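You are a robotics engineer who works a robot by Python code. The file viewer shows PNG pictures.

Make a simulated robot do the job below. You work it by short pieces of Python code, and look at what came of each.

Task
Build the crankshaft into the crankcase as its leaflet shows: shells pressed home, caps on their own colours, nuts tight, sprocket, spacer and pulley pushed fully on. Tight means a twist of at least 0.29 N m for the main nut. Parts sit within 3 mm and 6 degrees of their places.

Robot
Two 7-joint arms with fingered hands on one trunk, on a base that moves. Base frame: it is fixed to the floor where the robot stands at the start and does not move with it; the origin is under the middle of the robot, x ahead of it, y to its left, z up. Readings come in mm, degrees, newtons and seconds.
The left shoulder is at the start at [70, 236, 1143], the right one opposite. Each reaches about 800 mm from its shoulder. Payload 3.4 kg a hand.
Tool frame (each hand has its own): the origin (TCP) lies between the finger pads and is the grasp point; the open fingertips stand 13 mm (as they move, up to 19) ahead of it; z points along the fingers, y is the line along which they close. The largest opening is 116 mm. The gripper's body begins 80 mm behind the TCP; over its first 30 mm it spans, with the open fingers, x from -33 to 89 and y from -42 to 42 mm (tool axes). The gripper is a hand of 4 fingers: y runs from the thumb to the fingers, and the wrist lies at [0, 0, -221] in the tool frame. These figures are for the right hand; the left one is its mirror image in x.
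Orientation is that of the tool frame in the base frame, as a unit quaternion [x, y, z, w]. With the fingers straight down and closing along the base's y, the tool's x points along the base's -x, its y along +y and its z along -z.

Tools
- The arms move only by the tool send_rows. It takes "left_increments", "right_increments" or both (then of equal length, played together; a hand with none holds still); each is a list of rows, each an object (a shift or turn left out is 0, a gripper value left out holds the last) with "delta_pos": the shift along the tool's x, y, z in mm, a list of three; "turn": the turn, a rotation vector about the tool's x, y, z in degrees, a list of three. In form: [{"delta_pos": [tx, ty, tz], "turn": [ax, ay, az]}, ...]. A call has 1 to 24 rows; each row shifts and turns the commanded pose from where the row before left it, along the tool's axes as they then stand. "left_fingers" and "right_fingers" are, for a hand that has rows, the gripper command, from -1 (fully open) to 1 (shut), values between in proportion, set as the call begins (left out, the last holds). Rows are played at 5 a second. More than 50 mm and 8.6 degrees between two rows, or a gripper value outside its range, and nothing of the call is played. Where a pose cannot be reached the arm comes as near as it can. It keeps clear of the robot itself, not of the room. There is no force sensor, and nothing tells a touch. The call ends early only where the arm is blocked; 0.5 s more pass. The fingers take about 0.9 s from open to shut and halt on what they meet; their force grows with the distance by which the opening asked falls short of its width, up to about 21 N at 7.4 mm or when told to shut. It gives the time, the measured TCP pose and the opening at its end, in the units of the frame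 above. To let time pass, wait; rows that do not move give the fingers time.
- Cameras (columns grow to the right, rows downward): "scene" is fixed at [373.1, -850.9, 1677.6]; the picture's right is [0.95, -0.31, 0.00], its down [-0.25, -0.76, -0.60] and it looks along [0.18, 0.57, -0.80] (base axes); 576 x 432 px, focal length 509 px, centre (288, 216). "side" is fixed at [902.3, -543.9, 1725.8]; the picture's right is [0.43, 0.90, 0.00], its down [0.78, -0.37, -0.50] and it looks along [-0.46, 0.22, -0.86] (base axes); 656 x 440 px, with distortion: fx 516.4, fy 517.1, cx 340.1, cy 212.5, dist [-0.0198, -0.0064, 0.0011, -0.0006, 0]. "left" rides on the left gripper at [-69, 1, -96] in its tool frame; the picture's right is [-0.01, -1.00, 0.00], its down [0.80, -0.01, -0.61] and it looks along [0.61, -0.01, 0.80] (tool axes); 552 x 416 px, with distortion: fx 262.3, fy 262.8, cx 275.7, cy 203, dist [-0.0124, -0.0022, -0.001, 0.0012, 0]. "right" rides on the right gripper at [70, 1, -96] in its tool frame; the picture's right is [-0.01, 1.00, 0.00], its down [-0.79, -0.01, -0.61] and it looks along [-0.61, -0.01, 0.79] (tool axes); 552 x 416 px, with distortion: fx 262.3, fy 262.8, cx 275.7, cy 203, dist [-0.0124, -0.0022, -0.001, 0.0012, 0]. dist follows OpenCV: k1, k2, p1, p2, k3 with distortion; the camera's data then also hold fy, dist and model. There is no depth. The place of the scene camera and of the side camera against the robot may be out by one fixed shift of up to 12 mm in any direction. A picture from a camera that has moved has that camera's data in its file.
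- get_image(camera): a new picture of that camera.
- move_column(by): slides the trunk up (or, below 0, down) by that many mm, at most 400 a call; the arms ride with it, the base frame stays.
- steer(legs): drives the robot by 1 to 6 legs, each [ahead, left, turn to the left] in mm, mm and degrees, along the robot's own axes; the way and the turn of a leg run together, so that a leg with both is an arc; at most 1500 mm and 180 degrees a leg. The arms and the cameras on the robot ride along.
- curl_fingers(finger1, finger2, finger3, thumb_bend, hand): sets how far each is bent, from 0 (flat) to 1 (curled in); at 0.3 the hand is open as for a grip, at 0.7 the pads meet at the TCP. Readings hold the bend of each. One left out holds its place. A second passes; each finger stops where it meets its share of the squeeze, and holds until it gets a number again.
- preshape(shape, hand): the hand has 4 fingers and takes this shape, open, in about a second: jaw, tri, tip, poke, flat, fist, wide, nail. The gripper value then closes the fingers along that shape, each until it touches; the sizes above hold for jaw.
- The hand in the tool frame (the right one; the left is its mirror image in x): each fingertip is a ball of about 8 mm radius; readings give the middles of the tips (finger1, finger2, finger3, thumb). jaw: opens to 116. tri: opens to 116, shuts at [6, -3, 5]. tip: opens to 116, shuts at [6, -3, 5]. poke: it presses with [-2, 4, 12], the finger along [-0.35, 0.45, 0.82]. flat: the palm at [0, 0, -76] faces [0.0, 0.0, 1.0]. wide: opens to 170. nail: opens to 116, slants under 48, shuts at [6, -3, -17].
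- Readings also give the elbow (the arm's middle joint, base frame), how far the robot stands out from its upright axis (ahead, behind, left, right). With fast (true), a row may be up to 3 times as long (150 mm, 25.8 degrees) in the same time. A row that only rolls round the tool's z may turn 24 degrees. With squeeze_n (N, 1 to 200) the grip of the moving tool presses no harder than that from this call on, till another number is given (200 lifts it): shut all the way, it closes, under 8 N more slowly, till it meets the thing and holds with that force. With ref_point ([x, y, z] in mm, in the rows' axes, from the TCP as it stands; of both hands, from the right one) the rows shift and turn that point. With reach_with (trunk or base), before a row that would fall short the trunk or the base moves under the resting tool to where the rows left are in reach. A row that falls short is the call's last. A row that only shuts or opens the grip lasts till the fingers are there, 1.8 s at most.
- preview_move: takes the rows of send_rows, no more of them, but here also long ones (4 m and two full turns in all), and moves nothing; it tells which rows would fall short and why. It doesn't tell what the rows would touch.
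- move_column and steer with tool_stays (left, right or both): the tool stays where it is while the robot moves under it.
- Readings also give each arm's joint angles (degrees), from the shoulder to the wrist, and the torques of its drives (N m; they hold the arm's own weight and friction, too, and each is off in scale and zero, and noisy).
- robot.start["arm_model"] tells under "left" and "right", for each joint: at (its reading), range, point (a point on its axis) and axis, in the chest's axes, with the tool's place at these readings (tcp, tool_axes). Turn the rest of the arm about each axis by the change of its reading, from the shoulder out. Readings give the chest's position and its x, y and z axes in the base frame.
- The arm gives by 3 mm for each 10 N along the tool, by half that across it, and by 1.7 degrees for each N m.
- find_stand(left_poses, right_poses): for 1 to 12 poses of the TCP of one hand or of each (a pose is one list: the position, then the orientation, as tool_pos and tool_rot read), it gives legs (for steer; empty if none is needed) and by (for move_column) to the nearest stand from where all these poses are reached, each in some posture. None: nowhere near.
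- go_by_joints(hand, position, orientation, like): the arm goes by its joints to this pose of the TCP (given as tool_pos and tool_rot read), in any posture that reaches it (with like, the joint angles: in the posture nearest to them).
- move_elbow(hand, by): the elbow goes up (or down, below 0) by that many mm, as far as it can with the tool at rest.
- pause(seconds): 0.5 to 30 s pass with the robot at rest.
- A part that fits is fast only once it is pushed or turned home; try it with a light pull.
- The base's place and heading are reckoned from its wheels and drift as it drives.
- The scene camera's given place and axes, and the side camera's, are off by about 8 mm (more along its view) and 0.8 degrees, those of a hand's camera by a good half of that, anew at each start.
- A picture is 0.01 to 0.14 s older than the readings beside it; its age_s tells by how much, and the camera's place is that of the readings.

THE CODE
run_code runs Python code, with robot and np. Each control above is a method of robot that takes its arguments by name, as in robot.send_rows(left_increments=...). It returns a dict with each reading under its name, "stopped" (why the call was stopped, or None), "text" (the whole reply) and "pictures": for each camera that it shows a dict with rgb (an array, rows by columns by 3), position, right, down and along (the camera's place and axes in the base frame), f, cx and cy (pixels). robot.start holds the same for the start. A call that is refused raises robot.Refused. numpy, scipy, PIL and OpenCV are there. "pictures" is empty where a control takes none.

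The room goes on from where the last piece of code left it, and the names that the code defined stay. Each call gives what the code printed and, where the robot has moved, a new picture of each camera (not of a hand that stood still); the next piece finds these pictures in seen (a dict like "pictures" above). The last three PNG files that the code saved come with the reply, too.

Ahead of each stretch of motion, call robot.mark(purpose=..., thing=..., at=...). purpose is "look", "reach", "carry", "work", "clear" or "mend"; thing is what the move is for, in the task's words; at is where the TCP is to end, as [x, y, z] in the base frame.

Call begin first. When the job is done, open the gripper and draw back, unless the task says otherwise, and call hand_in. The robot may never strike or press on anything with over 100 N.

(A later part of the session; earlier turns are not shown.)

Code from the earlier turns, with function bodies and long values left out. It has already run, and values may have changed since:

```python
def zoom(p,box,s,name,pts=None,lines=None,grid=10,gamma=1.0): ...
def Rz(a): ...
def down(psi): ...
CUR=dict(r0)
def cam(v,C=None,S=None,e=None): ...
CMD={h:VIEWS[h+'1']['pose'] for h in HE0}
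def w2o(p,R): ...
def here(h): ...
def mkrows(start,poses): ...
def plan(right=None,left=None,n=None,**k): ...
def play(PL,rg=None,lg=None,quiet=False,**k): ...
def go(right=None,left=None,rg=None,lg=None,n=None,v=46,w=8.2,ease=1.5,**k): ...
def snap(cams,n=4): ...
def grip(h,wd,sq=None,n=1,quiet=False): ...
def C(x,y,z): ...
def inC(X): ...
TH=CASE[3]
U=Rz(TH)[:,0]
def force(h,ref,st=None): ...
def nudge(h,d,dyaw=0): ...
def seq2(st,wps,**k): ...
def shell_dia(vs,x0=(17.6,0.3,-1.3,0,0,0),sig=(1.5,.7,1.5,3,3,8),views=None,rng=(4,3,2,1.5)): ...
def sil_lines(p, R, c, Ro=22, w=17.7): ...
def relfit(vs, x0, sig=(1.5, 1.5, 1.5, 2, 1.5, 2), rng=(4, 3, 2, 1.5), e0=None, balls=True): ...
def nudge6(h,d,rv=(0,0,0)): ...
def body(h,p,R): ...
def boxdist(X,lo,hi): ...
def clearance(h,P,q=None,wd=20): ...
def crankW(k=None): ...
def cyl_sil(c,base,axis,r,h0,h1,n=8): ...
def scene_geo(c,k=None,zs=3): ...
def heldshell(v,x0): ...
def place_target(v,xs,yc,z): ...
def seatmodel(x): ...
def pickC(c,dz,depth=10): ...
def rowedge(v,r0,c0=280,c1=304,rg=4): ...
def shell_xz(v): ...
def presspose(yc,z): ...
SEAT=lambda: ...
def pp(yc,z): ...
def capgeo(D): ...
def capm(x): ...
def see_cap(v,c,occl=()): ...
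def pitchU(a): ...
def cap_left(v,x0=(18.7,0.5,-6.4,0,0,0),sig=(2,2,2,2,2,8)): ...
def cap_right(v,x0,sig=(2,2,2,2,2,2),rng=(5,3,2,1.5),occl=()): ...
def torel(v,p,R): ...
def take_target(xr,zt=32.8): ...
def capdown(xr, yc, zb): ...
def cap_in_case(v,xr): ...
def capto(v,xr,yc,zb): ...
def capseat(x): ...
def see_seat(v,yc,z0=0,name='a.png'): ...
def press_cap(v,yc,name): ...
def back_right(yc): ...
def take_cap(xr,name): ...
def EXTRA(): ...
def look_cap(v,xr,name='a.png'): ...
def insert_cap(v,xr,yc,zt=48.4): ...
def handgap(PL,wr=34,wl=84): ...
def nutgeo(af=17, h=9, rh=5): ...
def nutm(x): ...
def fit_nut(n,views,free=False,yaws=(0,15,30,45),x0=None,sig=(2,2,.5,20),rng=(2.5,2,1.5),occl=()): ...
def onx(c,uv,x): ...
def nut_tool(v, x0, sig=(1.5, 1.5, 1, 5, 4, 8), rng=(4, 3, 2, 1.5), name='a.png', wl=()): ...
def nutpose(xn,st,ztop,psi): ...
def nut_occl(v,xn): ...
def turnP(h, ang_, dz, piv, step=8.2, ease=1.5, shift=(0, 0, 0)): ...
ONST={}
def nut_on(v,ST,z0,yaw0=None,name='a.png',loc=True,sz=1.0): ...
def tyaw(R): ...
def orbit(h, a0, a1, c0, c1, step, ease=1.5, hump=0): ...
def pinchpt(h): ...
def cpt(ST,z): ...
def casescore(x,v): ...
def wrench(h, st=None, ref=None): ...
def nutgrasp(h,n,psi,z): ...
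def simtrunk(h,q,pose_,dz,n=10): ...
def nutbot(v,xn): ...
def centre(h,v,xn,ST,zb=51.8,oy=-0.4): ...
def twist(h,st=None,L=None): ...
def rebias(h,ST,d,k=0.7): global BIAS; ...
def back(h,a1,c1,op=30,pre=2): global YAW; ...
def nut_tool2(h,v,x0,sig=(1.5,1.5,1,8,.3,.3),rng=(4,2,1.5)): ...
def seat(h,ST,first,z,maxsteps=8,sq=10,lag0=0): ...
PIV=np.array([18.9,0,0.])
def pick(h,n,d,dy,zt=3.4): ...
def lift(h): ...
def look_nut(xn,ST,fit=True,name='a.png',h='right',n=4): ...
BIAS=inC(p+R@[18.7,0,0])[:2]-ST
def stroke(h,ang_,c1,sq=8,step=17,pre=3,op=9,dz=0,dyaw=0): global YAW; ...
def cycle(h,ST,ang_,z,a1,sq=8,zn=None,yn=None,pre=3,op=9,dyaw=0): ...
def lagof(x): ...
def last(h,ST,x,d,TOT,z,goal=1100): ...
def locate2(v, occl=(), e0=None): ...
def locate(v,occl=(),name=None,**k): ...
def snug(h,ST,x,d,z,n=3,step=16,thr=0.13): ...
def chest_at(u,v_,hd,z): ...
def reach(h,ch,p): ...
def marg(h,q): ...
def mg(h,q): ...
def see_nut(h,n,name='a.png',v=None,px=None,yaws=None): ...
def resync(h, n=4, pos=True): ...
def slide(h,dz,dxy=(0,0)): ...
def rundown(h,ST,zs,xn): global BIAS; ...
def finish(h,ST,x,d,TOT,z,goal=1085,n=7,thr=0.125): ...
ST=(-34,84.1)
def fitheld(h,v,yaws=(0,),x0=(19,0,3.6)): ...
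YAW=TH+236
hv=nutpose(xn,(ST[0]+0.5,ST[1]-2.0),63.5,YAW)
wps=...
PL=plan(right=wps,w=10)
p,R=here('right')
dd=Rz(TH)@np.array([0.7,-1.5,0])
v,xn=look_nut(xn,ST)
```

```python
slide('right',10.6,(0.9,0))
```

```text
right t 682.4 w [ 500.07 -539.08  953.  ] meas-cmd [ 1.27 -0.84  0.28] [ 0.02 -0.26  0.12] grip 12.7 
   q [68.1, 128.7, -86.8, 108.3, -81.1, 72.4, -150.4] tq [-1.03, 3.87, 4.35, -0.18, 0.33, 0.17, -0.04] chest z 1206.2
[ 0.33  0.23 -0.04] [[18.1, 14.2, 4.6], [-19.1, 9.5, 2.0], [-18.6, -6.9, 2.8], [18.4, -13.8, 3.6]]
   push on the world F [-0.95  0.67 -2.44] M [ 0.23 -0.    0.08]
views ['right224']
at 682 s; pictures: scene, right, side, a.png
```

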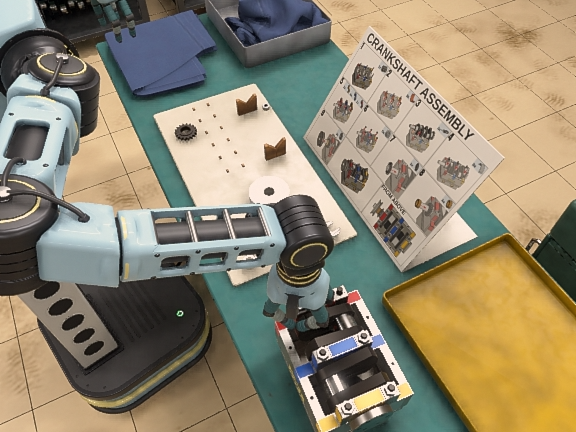

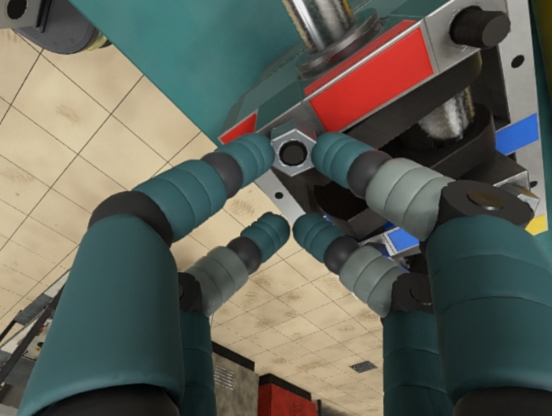

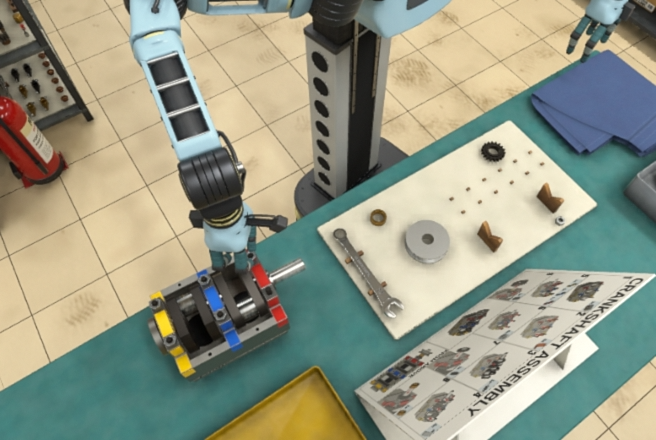

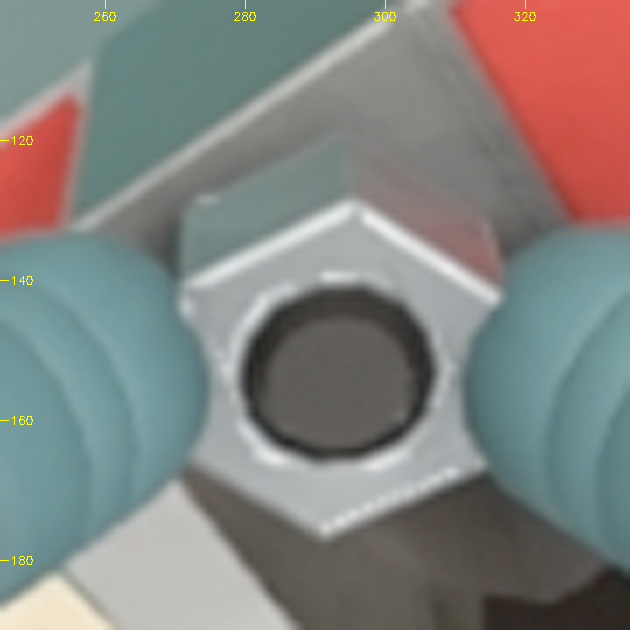

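```python
def rundown(h,ST,zs,xn,ny=0):
    global BIAS
    p,R=here(h); BIAS=inC(p+R@[min(max(xn[0],18.7),19.6),ny,0])[:2]-ST; y0=YAW-TH+xn[3]; A0=YAW
    x,d=cycle(h,ST,305,zs[0],A0+2+xn[3]/2,sq=5,zn=47.9,pre=0,op=7); TOT=296+((y0-x[3]-296+30)%60-30); print('== total %.0f lag %.1f'%(TOT,lagof(x)))
    for k in (1,2):
        if np.linalg.norm(d[:2]-PIV[:2])>3.2 or abs(lagof(x))>12 or np.abs(wrench(h)[:2]).max()>0.5: print('CHECK'); break
        rebias(h,ST,d,0.8); y1=x[3]
        x,d=cycle(h,ST,305,zs[k],YAW+lagof(x),zn=47.9-1.25*k,dyaw=lagof(x)); TOT+=300-((x[3]-y1+30)%60-30); print('== total %.0f lag %.1f'%(TOT,lagof(x)))
    return x,d,TOT
robot.mark(purpose='work',thing='fifth main nut',at=[float(x) for x in CMD['right'][0]])
xn[3]=-3; x,d,TOT=rundown('right',ST,(53.0,52.5,52.3),xn,0.7)
```

```text
right t 686.9 w [ 517.95 -540.21  951.  ] meas-cmd [ 0.77 -1.41 -1.32] [0.28 0.23 0.44] grip 12.1 
   q [44.5, 126.6, -76.4, 104.3, -68.5, 61.1, 151.0] tq [0.56, 7.64, 5.17, -1.41, 0.32, -0.24, 0.09] chest z 1206.5
right t 691.6 w [ 501.07 -538.9   953.5 ] meas-cmd [ 1.17 -0.82 -1.82] [ 0.22 -0.14  0.13] grip 29.2 
   q [68.5, 128.4, -86.9, 108.2, -81.2, 72.6, -150.8] tq [-0.09, 5.24, 5.67, -0.38, -0.03, -0.05, -0.01] chest z 1207.6
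twist at the stroke end 0.06 side [-1.61  0.71] [[19.3, 14.3, 5.3], [-19.1, 9.5, 2.0], [-18.6, -6.9, 2.8], [18.1, -15.1, 5.5]] now [-0.06 -0.   -0.01]
views ['right225', 'side225']
case moved [ 0.15 -0.53 -0.    0.2 ]
right225 score 88 eps [-0.52  1.23 -0.3  -0.2  -0.07  0.08]
tool in case [-44.26  69.79  55.04] [   0.31   -0.06 -123.43] cmd [-45.31  67.63  56.  ]
nut on stud: off -0.41 -0.48 top 48.36 yaw 57.9 (score 30); in tool [16.94  0.58  6.74] turn in the tool 1.4
== total 295 lag 1.6
bias [-1.31 -2.31]
right t 697.2 w [ 518.45 -540.62  949.8 ] meas-cmd [ 0.99 -0.53 -2.02] [ 0.1  -0.06  0.4 ] grip 11.9 
   q [45.5, 126.7, -76.9, 104.8, -69.4, 61.2, 149.3] tq [1.25, 9.46, 6.24, -2.2, 0.06, -0.13, 0.03] chest z 1205.4
right t 701.9 w [ 501.63 -541.7   954.  ] meas-cmd [ 1.64 -1.78 -0.82] [ 0.28 -0.23  0.4 ] grip 30.1 
   q [67.5, 128.5, -85.9, 107.5, -80.3, 72.7, -153.5] tq [-0.54, 4.88, 6.09, -1.03, 0.13, 0.07, -0.01] chest z 1202.5
twist at the stroke end 0.02 side [-0.61 -0.1 ] [[19.7, 14.5, 4.5], [-18.9, 5.1, 0.9], [-18.8, -7.4, 1.1], [17.7, -13.9, 5.1]] now [ 0.12  0.09 -0.01]
views ['right226', 'side226']
case moved [-0.05  0.09 -0.   -0.  ]
right226 score 96 eps [-0.54  2.52  0.43 -0.01 -0.16 -0.07]
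tool in case [-43.9   67.31  55.75] [   0.57    0.05 -121.76] cmd [-45.3   65.68  55.5 ]
nut on stud: off -0.34 0.53 top 47.38 yaw 56.9 (score 28); in tool [19.7  -1.03  8.51] turn in the tool -1.4
== total 596 lag -1.1
bias [-1.62 -1.43]
right t 707.8 w [ 518.54 -541.22  950.1 ] meas-cmd [ 1.84 -1.92 -1.52] [0.41 0.01 0.45] grip 11.9 
   q [46.0, 126.7, -76.7, 104.4, -69.1, 62.1, 150.0] tq [0.9, 7.5, 6.04, -1.53, 0.36, -0.43, 0.11] chest z 1203.0
right t 712.5 w [ 501.76 -539.61  953.7 ] meas-cmd [ 2.49 -0.78 -0.92] [ 0.41 -0.02  0.48] grip 30.8 
   q [68.1, 128.1, -86.4, 107.6, -80.7, 72.9, -152.0] tq [-0.87, 4.7, 5.93, -0.86, 0.12, 0.07, 0.0] chest z 1202.8
twist at the stroke end 0.06 side [-2.43  0.39] [[18.4, 14.9, 4.4], [-19.3, 5.9, 2.1], [-18.6, -6.2, 1.5], [17.8, -14.2, 3.6]] now [ 0.12  0.08 -0.  ]
views ['right227', 'side227']
case moved [ 0.06 -0.03 -0.   -0.08]
right227 score 100 eps [ 0.08  2.8   0.29 -0.    0.03 -0.08]
tool in case [-42.94  69.46  54.37] [   0.2     0.42 -122.65] cmd [-46.1   66.82  55.3 ]
nut on stud: off -0.10 0.43 top 46.36 yaw 56.8 (score 27); in tool [17.42 -0.65  8.1 ] turn in the tool -0.6
== total 896 lag -0.2
at 713 s; pictures: scene, right, side, a.png
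```

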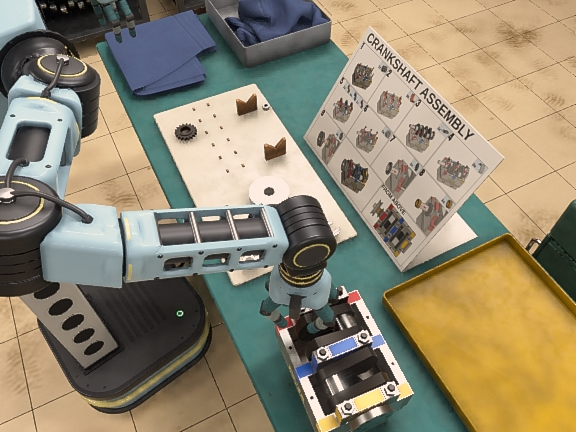

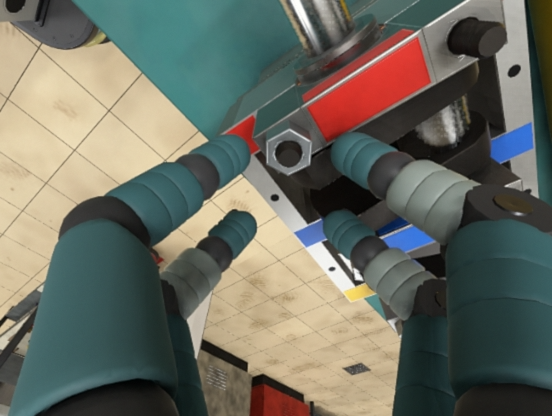

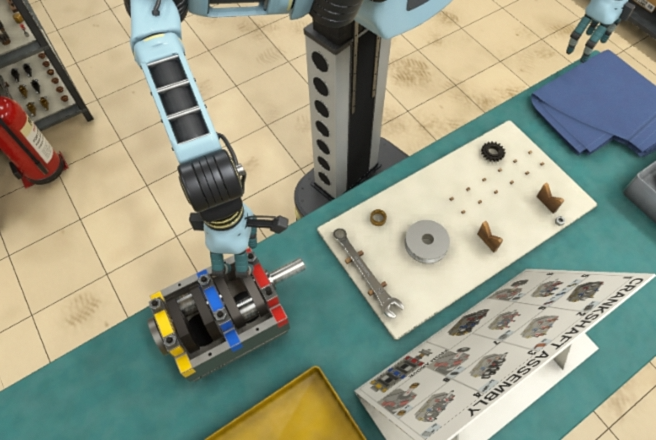

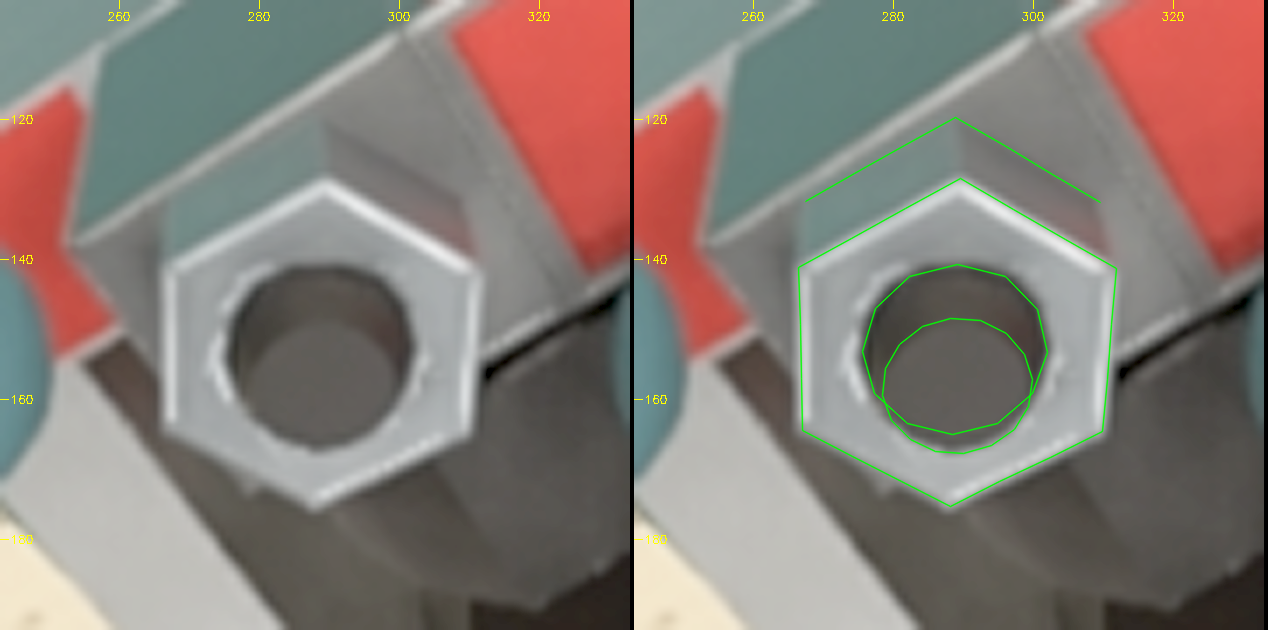

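```python
x,d=finish('right',ST,x,d,TOT,51.8,goal=1092)
```

```text
bias [-2.74 -2.06]
right t 717.5 w [ 522.63 -510.67  949.4 ] meas-cmd [ 0.57  0.16 -1.72] [0.32 0.12 0.44] grip 12.8 
   q [55.5, 125.0, -79.5, 109.5, -76.8, 66.6, 54.0] tq [0.64, 8.74, 4.78, -1.1, 0.11, 0.79, 0.1] chest z 1205.0
   at 1097 twist 0.06 side [-2.34  2.64]
right t 718.6 w [ 525.98 -514.71  949.4 ] meas-cmd [ 1.13  0.59 -1.72] [0.   0.   0.76] grip 12.7 
   q [54.9, 124.6, -78.9, 108.4, -76.6, 66.6, 69.2] tq [-0.21, 7.93, 4.76, -0.93, 0.09, 0.72, 0.14] chest z 1205.7
   at 1113 twist 0.12 side [-1.29  2.93]
right t 719.7 w [ 527.09 -521.73  950.4 ] meas-cmd [ 0.82 -1.37 -0.72] [0.22 0.13 0.61] grip 12.7 
   q [53.1, 124.5, -78.3, 106.9, -75.1, 65.8, 83.6] tq [0.09, 8.67, 5.17, -1.97, -0.24, 0.32, 0.14] chest z 1204.5
   at 1129 twist 0.16 side [1.28 1.58]
views ['right228']
right t 721.5 w [ 526.39 -521.52  954.3 ] meas-cmd [ 0.12 -1.17 -1.82] [0.23 0.02 0.5 ] grip 30.7 
   q [53.0, 124.7, -77.6, 106.9, -74.8, 66.5, 83.7] tq [0.66, 8.06, 5.66, -1.29, 0.02, 0.1, 0.04] chest z 1204.6
views ['right229', 'side229']
case moved [-0.03 -0.08 -0.    0.09]
right229 score 141 eps [ 0.82  0.98 -0.93 -0.08 -0.08  0.04]
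tool in case [-16.59  83.39  55.12] [ 0.1  -0.01  4.44] cmd [-17.71  83.46  56.8 ]
nut on stud: off 0.10 -1.10 top 44.54 yaw 23.8 (score 29); in tool [17.29  0.94 10.58] turn in the tool 19.3
hand turned 232.79604075784073 nut 213.04101416376534 total 1109.2449734059246
at 722 s; pictures: scene, right, side, b.png, a.png
```

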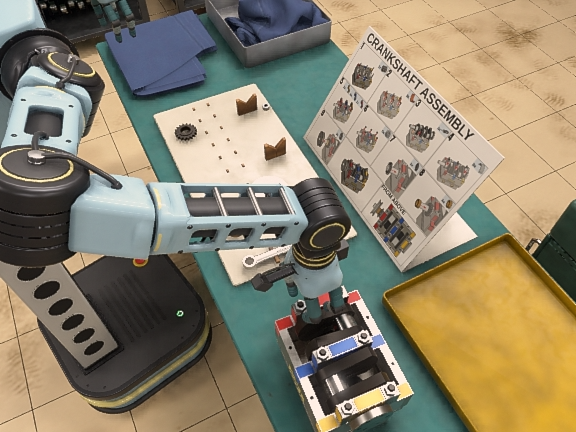

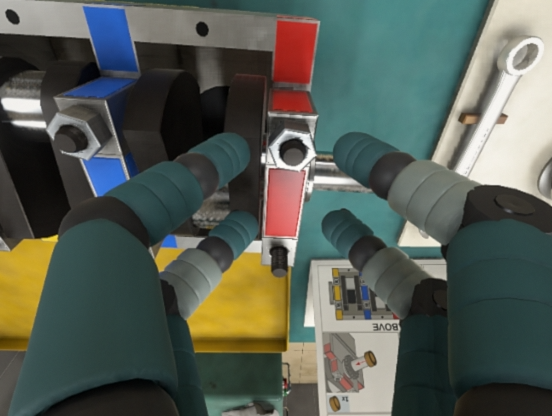

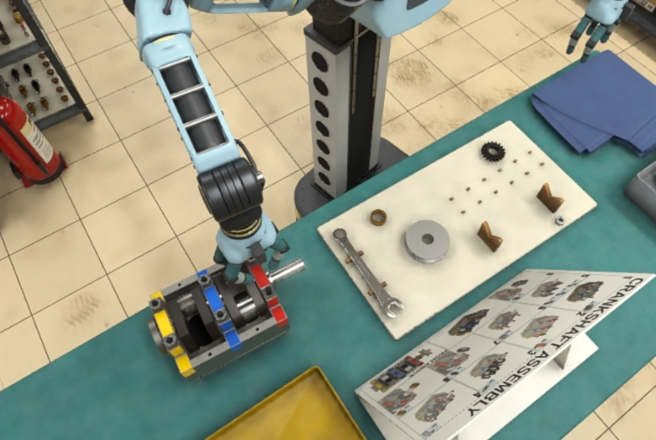

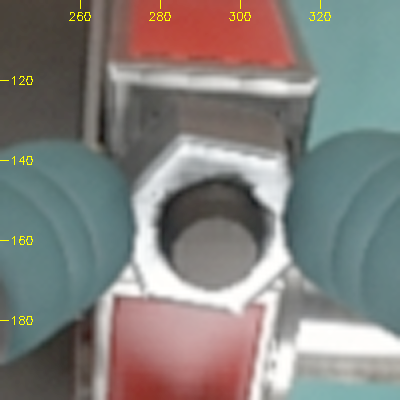

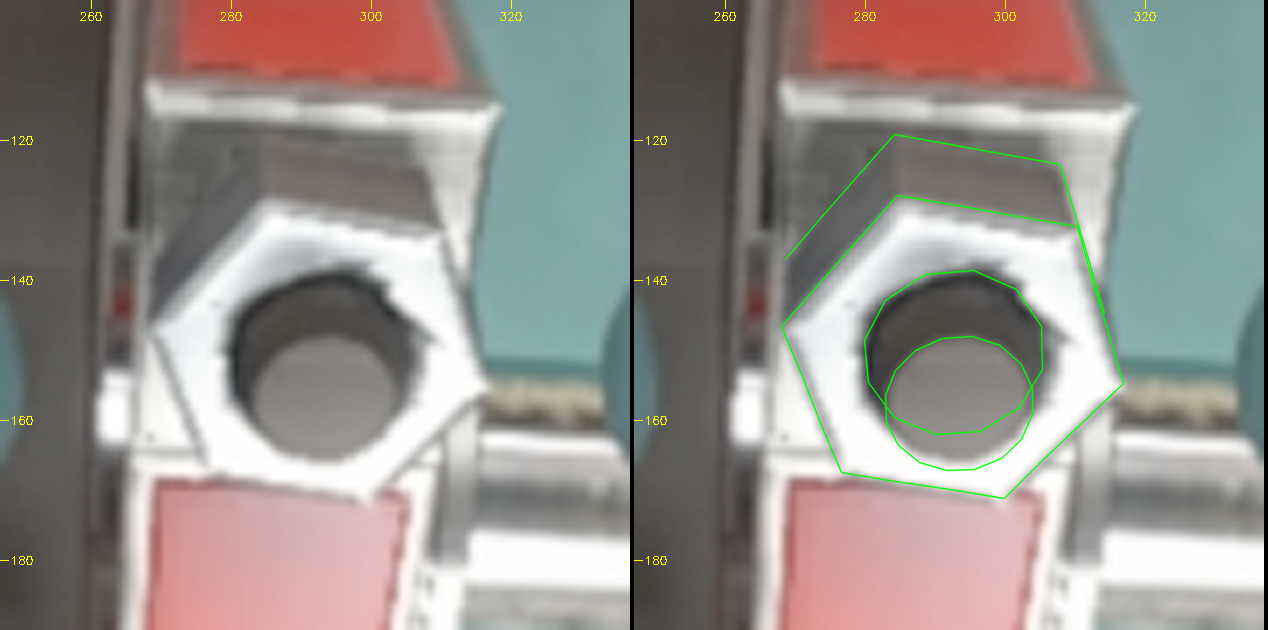

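```python
ONST[ST]=(44.8,23.8)
p,R=here('right'); g=nutgrasp('right','nut5',30,828)
wps=[(p+[0,0,14],R,14),(p+[15,25,55],Rz(2)@R),(np.array([590,-200,990.]),down(20)),(g[0]+[-3,-15,60],down(28)),(g[0]+[0,0,22],g[1]),(g[0],g[1],15)]
PL=plan(right=wps); clearance('right',PL['right'])
print(robot.preview_move(right_increments=mkrows(CMD['right'],PL['right'][-23:]+[w2o(g[0]-[0,0,26],g[1])]))['text'][:300])
```

```text
right 20 case clearance 76 lowest 895 end q [  63    4  -69   48 -122   85  121] margin J6 11
every row is in reach
right fingertips at the last pose, as now bent (base frame): [[612.0, 123.0, 799.0], [645.0, 142.0, 798.0], [668.0, 104.0, 799.0], [637.0, 84.0, 798.0]]
at 722 s; pictures: scene, side
```

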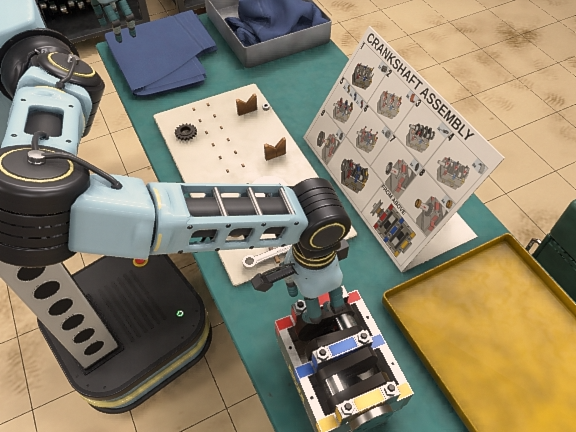

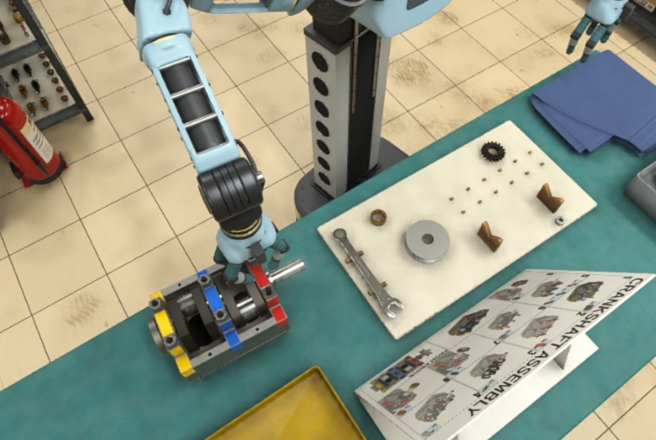

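```python
CMD['right']=(CMD['right'][0]+[0.8,0,-1.0],Rz(0.45)@CMD['right'][1])
p,R=here('right'); g=nutgrasp('right','nut5',30,854)
wps=[(p+[0,0,14],R,14),(p+[15,25,55],Rz(2)@R),(np.array([590,-200,990.]),down(20)),(g[0]+[-3,-15,45],down(28)),(g[0],g[1],22)]
robot.mark(purpose='reach',thing='sixth main nut',at=[float(x) for x in w2o(*g)[0]])
go(right=wps,rg=28,squeeze_n=5)
x,d,dy=see_nut('right','nut5')
```

```text
right t 726.7 w [652.59 106.13 854.8 ] meas-cmd [3.16 1.06 0.8 ] [ 0.36 -0.02 -0.13] grip 28.1 
   q [65.0, 6.6, -68.6, 53.5, -120.4, 88.3, 123.4] tq [14.0, -0.23, 3.98, 3.31, 0.05, 0.08, 0.05] chest z 1205.3
views ['right230']
nut [632.82  95.26 799.5   23.94] score 28 in tool [23.11  1.27 55.79] turn -5.9
at 727 s; pictures: scene, right, side, a.png
```

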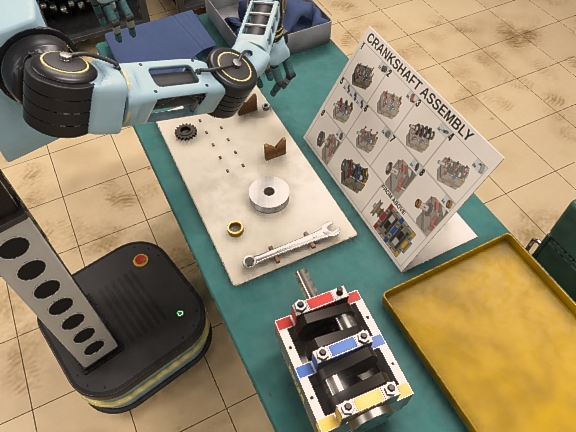

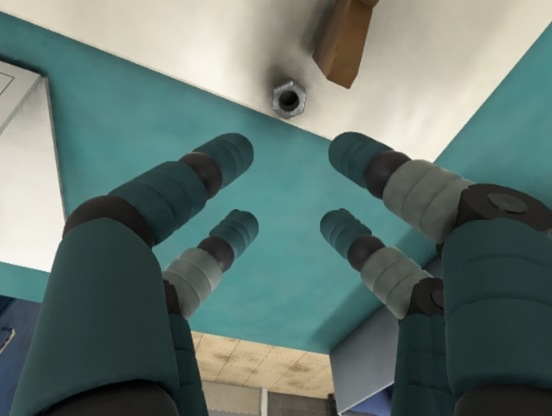

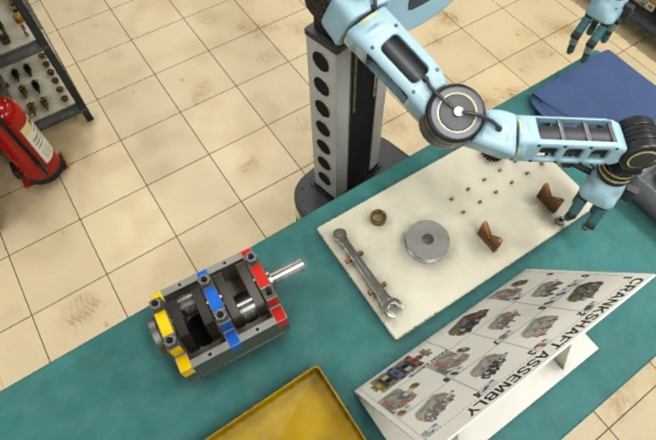

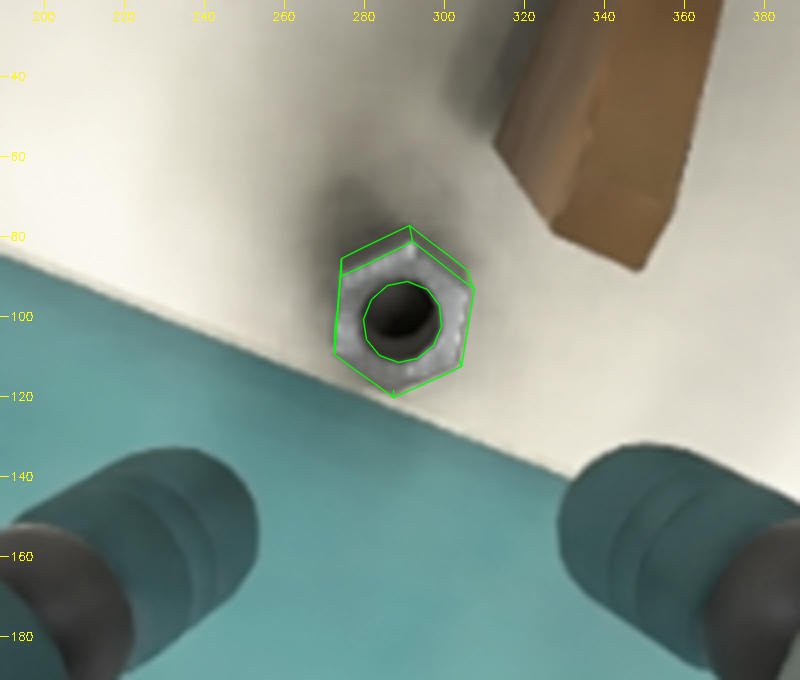

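```python
p,R=here('right'); R2=Rz(dy)@R; t=p+R@(d-[0,0,4.2])-R2@PIV; ref=dict(CUR)
go(right=[(t+[0,0,38]+1*U,R2,20),(t+[0,0,10],R2,20),(t,R2,7)]); force('right',ref); print(wrench('right'))
x,d,dy=see_nut('right','nut5')
```

```text
right t 728.3 w [648.34 102.38 804.2 ] meas-cmd [2.32 0.04 1.79] [ 0.22  0.05 -0.24] grip 28.1 
   q [61.1, 4.7, -70.0, 48.1, -122.4, 82.5, 127.3] tq [13.97, -0.49, 3.42, 3.33, -0.02, -0.04, 0.05] chest z 1205.3
   push on the world F [ 0.08  1.15 -1.27] M [-0.19 -0.12  0.  ]
[-0.   -0.05  0.05]
views ['right231']
nut [633.06  94.57 799.5   23.34] score 19 in tool [17.3   0.27  5.85] turn -0.6
at 728 s; pictures: scene, right, side, a.png
```

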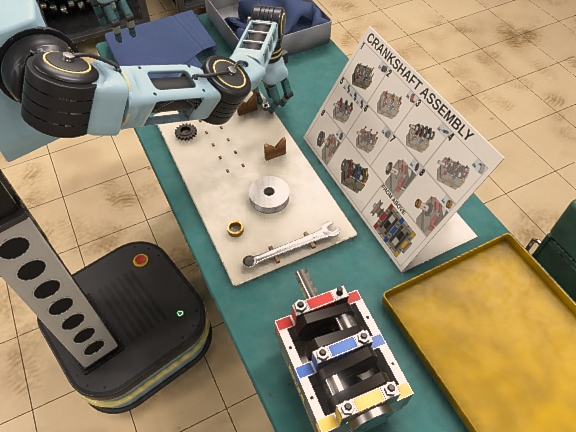

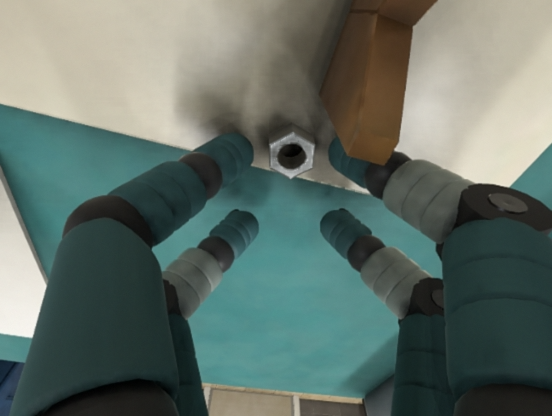

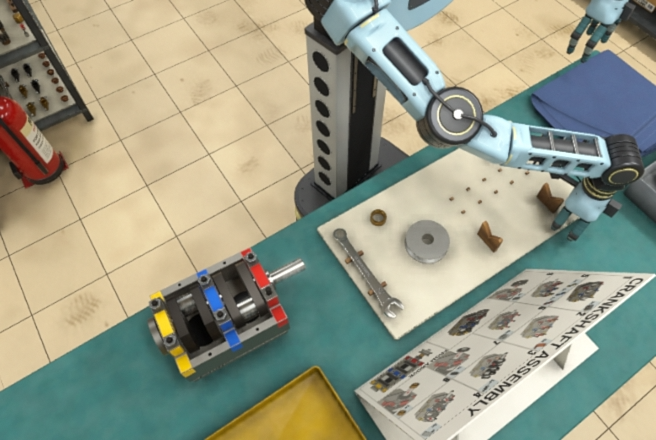

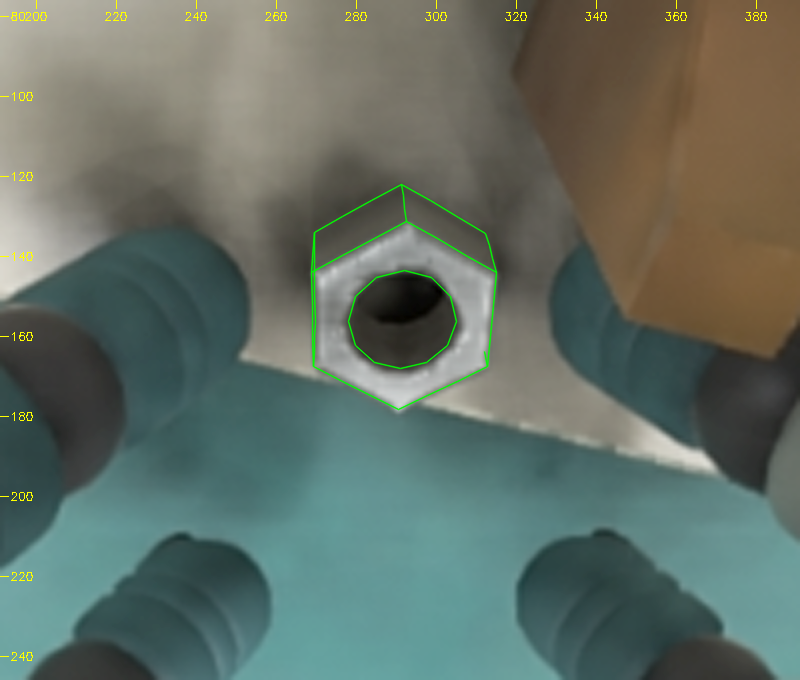

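```python
ST=(34,84.1)
go(right=[nudge('right',[-1.7,0.2,2.0])],n=1)
grip('right',7,sq=5,n=2); p,R=here('right')
robot.mark(purpose='carry',thing='sixth main nut',at=[float(x) for x in w2o(C(ST[0],ST[1],66),down(0))[0]])
go(right=[(p+[0,0,16]+1*U,R,8),(p+[0,0,56]+2*U,R,16)]); v=snap(['right'])[0]
xn=fitheld('right',v,(0,))
```

```text
right t 729.2 w [648.82 101.08 803.8 ] meas-cmd [ 1.37 -2.15  3.39] [ 0.09  0.14 -0.24] grip 28.4 
   q [61.5, 3.6, -70.0, 45.8, -122.3, 82.0, 126.4] tq [13.65, -1.24, 3.02, 2.47, -0.07, -0.5, -0.04] chest z 1205.5
right t 730.6 w [650.74 102.85 802.4 ] meas-cmd [ 3.27 -0.35  1.99] [ 0.11  0.02 -0.24] grip 19.7 
   q [61.4, 3.6, -70.1, 45.8, -122.4, 81.9, 126.4] tq [13.37, -1.19, 3.3, 3.04, 0.22, -0.06, 0.03] chest z 1205.7
   tips [[19.1, 12.7, 3.3], [-18.6, 8.8, 2.5], [-18.9, -10.6, 2.8], [18.6, -16.0, 2.7]]
right t 732.5 w [651.82 100.64 858.4 ] meas-cmd [ 2.37 -2.72  1.99] [ 0.11  0.02 -0.24] grip 14.9 
   q [65.0, 7.3, -68.4, 54.6, -120.4, 89.1, 129.6] tq [15.14, -1.18, 4.13, 2.82, 0.08, 0.09, 0.04] chest z 1205.7
views ['right232']
nut in tool [19.43 -1.28  3.6  -0.84 -0.24  0.09] score 7
at 733 s; pictures: scene, right, side, a.png
```

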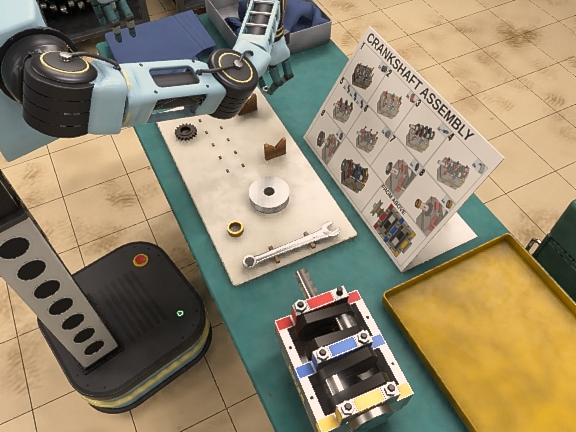

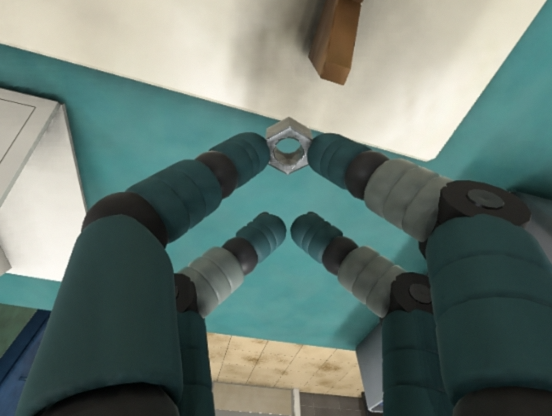

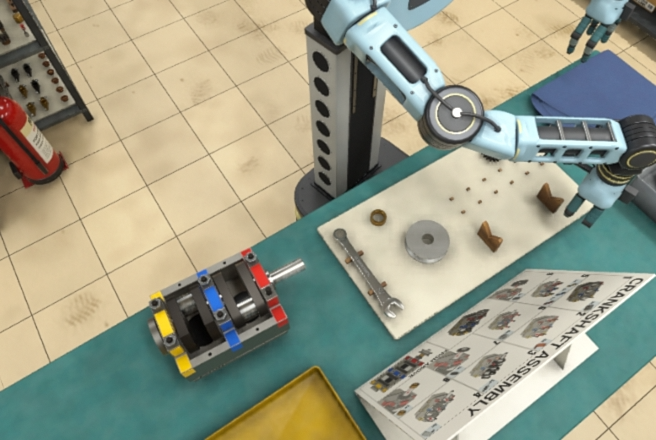

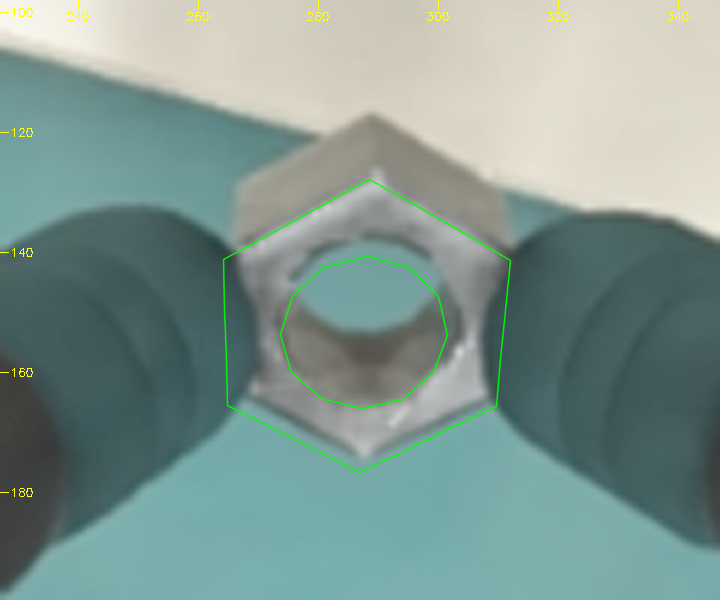

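```python
xn=np.array([20.2,-1.0,3.6,-1,0,0]); CMD['right']=(CMD['right'][0]+[2,-1,1.5],Rz(-0.15)@CMD['right'][1])
YAW=TH+244
p,R=here('right'); hv=nutpose(xn,(ST[0]-0.5,ST[1]-0.5),63.5,YAW)
wps=[(p+[-15,-25,55],down(45)),(np.array([585,-200,1000.]),down(135)),(hv[0]+[0,50,42],down(YAW-35)),(hv[0]+[0,0,12],hv[1]),(hv[0],hv[1],10)]
PL=plan(right=wps,w=12); Q=clearance('right',PL['right'])
robot.mark(purpose='carry',thing='sixth main nut',at=[float(x) for x in PL['right'][-1][0]])
play(PL,fast=True)
v,xn=look_nut(xn,ST)
```

```text
right 22 case clearance 82 lowest 935 end q [  64  115  -78   94  -80   77 -158] margin J7 14
right t 738.1 w [ 571.49 -537.19  965.3 ] meas-cmd [ 0.78 -1.47 -1.12] [0.09 0.06 0.14] grip 14.5 
   q [62.9, 115.1, -77.6, 95.2, -79.6, 76.6, -157.3] tq [1.58, 6.93, 6.19, -0.52, 0.08, 0.0, 0.05] chest z 1205.1
views ['right233']
nut in tool [20.4  -1.16  3.63 -0.72  0.01  0.28]
right233 score 111 eps [ 0.13  2.4  -0.37  0.05 -0.07  0.15]
tool in case [26.23 66.89 66.12] [   0.22    0.15 -115.61] cmd [25.54 65.01 67.1 ]
nut bottom off the stud [ 0.05  1.77 53.27]
at 738 s; pictures: scene, right, side, a.png
```

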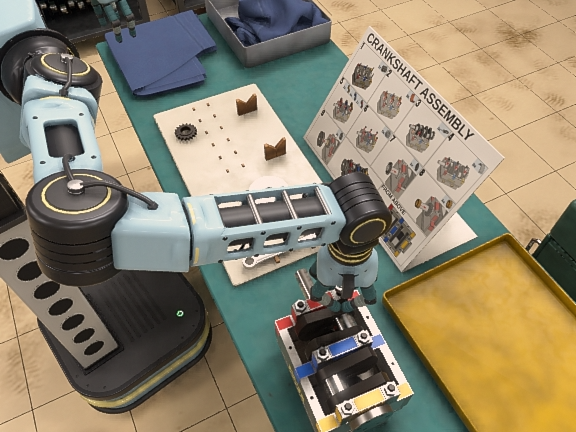

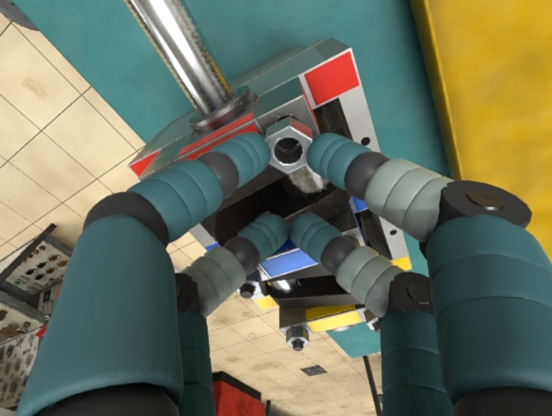

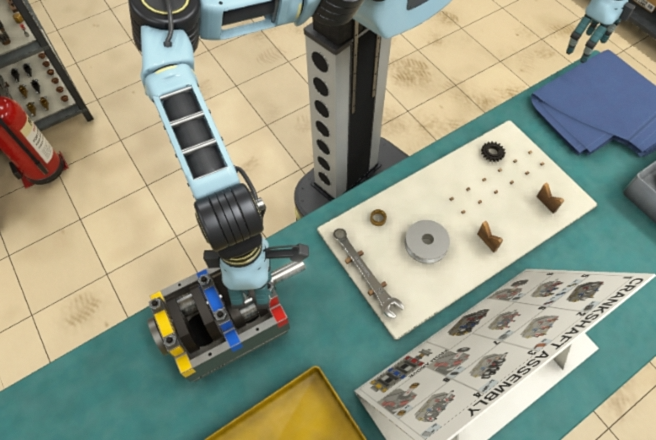

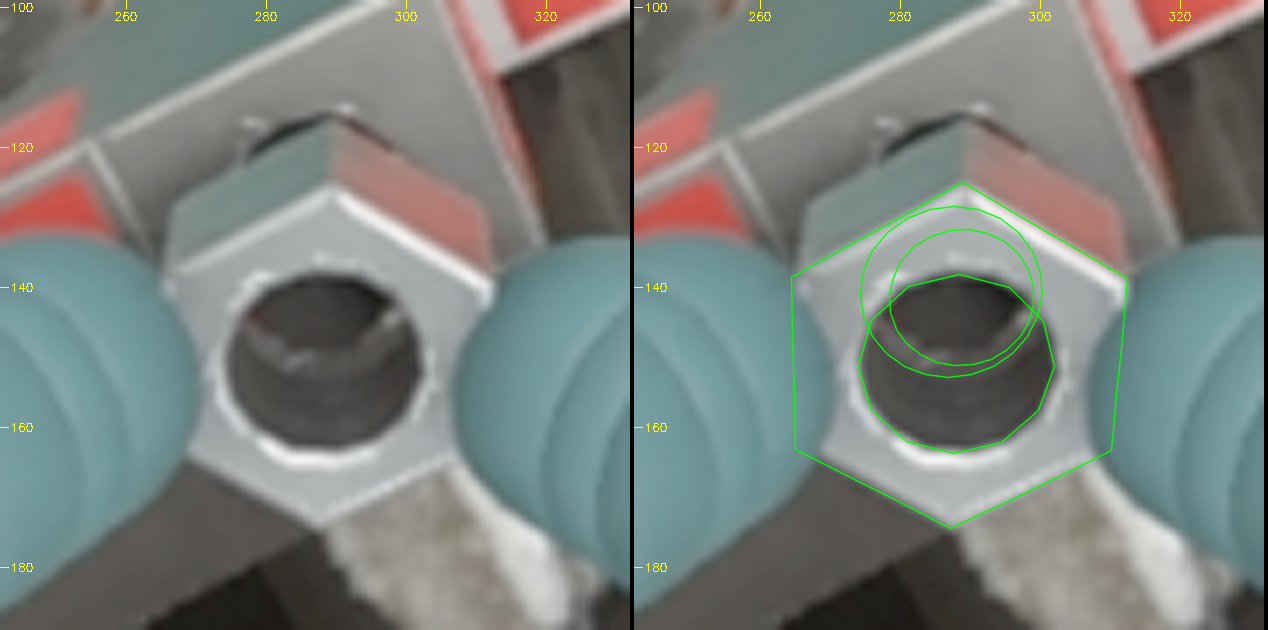

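```python
p,R=here('right'); dd=Rz(TH)@np.array([0.1,-1.1,0]); ref=dict(CUR)
go(right=[(p+dd+[0,0,-1.5],R,3),(p+dd+[0,0,-14.3],R,3.5)],ease=0.6); print(wrench('right'),CUR['right_fingertips']); force('right',ref)
v=snap(['right'],2)[0]; zoom(cam(v),(245,100,335,190),7,'a.png',gamma=.6,grid=20)
```

```text
right t 739.4 w [ 571.89 -537.2   953.3 ] meas-cmd [ 0.99 -0.38  1.18] [ 0.16 -0.03  0.14] grip 13.1 
   q [62.3, 114.5, -79.3, 94.9, -79.7, 74.4, -157.4] tq [1.16, 5.03, 4.7, -0.49, 0.25, -0.21, -0.02] chest z 1204.9
[-0.09  0.33 -0.02] [[19.4, 11.7, 3.8], [-19.3, 6.8, 1.9], [-18.8, -8.2, 1.7], [18.4, -14.1, 4.3]]
   push on the world F [ 3.68 -1.23 -5.95] M [0.47 0.6  0.07]
views ['right234']
at 739 s; pictures: scene, right, side, a.png
```

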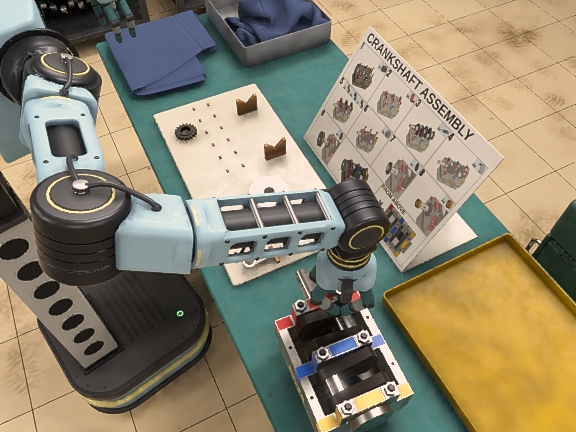

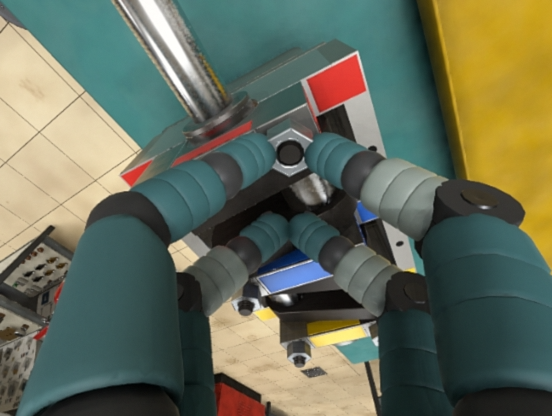

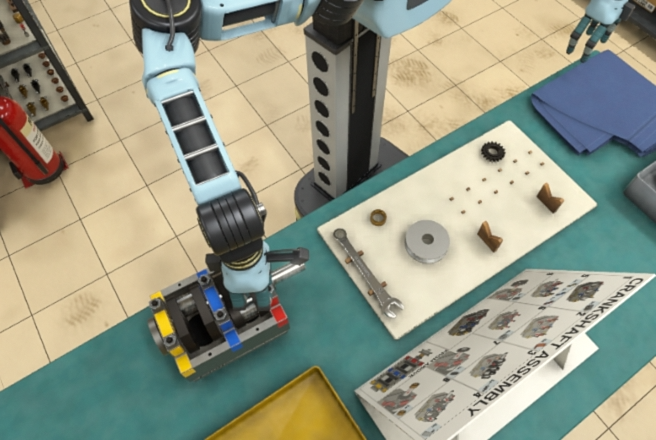

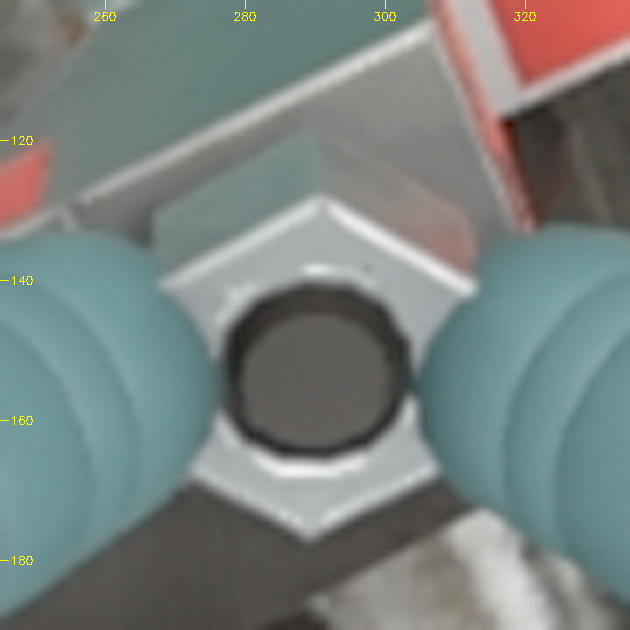

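```python
robot.mark(purpose='work',thing='sixth main nut',at=[float(x) for x in CMD['right'][0]])
xn[0]=19.3; x,d,TOT=rundown('right',ST,(52.6,52.2,52.0),xn,-0.4)
```

```text
right t 744.0 w [ 588.84 -533.51  951.4 ] meas-cmd [ 0.77  1.09 -0.52] [0.47 0.14 0.03] grip 10.0 
   q [47.1, 112.5, -69.0, 91.3, -74.1, 70.8, 146.8] tq [2.08, 9.87, 5.41, -1.74, -0.22, -0.05, 0.06] chest z 1204.2
right t 748.9 w [ 572.3 -537.1  952.3] meas-cmd [ 1.11 -0.61 -2.62] [0.25 0.04 0.21] grip 29.4 
   q [61.7, 114.4, -78.8, 94.6, -79.2, 74.4, -159.2] tq [1.81, 6.26, 6.19, -1.17, 0.1, 0.07, -0.03] chest z 1205.9
twist at the stroke end 0.07 side [ 0.43 -1.07] [[18.8, 13.1, 3.7], [-19.3, 6.8, 1.9], [-18.8, -8.2, 1.7], [18.4, -13.9, 5.4]] now [ 0.11  0.08 -0.03]
views ['right235', 'side235']
case moved [ 0.02 -0.1  -0.   -0.  ]
right235 score 117 eps [-0.45  2.24  0.04  0.09 -0.04  0.28]
tool in case [26.67 67.16 53.98] [   0.24    0.5  -113.87] cmd [25.94 64.31 55.6 ]
nut on stud: off -0.28 0.25 top 48.49 yaw 7.6 (score 27); in tool [18.53 -0.49  5.62] turn in the tool 1.5
== total 296 lag 2.0
bias [-0.75 -2.68]
right t 754.1 w [ 590.35 -532.93  949.6 ] meas-cmd [ 1.76  1.14 -1.92] [ 0.26 -0.26  0.39] grip 13.8 
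   q [47.7, 112.1, -69.7, 91.4, -74.7, 70.2, 143.3] tq [3.52, 10.71, 7.28, -2.3, -0.16, -0.51, 0.08] chest z 1206.5
right t 758.8 w [ 574.1  -536.83  953.2 ] meas-cmd [ 2.75  0.04 -1.32] [ 0.3  -0.21  0.35] grip 30.9 
   q [60.7, 114.6, -77.9, 94.7, -78.8, 74.2, -161.3] tq [2.52, 7.38, 5.65, -0.63, 0.0, -0.07, -0.01] chest z 1203.2
twist at the stroke end 0.06 side [-1.29 -2.06] [[19.1, 12.9, 4.2], [-18.6, 8.2, 1.5], [-18.8, -5.1, 0.9], [17.5, -14.8, 3.1]] now [-0.07  0.03 -0.01]
views ['right236', 'side236']
case moved [ 0.06 -0.59 -0.   -0.3 ]
right236 score 122 eps [-0.08  1.68 -0.36  0.13 -0.04  0.07]
tool in case [27.88 67.53 54.31] [   0.51    0.29 -111.66] cmd [25.71 64.67 55.2 ]
nut on stud: off 0.07 0.35 top 47.29 yaw 8.2 (score 25); in tool [17.95 -0.5   7.17] turn in the tool -0.2
== total 595 lag 0.2
bias [-1.85 -2.47]
right t 764.1 w [ 589.74 -533.42  948.8 ] meas-cmd [ 1.71  1.2  -2.52] [ 0.41 -0.2   0.26] grip 14.3 
   q [48.5, 112.2, -70.4, 91.3, -74.7, 70.2, 142.7] tq [1.97, 9.82, 5.05, -1.47, -0.18, 0.14, 0.07] chest z 1207.1
right t 768.8 w [ 571.59 -537.49  953.  ] meas-cmd [ 0.79 -0.03 -1.32] [ 0.07 -0.09  0.21] grip 30.1 
   q [61.9, 114.4, -79.1, 94.8, -79.5, 74.2, -161.2] tq [1.52, 7.04, 5.99, -0.54, 0.14, 0.09, -0.03] chest z 1206.6
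twist at the stroke end 0.09 side [ 1.08 -0.39] [[19.4, 14.2, 3.9], [-19.4, 7.1, 0.9], [-18.4, -5.9, 1.2], [19.2, -13.7, 5.0]] now [ 0.13  0.12 -0.03]
views ['right237', 'side237']
case moved [ 0.16 -2.63 -0.    0.06]
right237 score 125 eps [ 0.27 -0.53 -0.46  0.18 -0.03  0.09]
tool in case [26.96 67.16 53.74] [   0.3     0.21 -111.55] cmd [25.2 66.7 55. ]
nut on stud: off 0.14 0.35 top 46.05 yaw 7.1 (score 27); in tool [18.68  0.32  7.8 ] turn in the tool -1.3
== total 896 lag -1.0
at 769 s; pictures: scene, right, side, a.png
```

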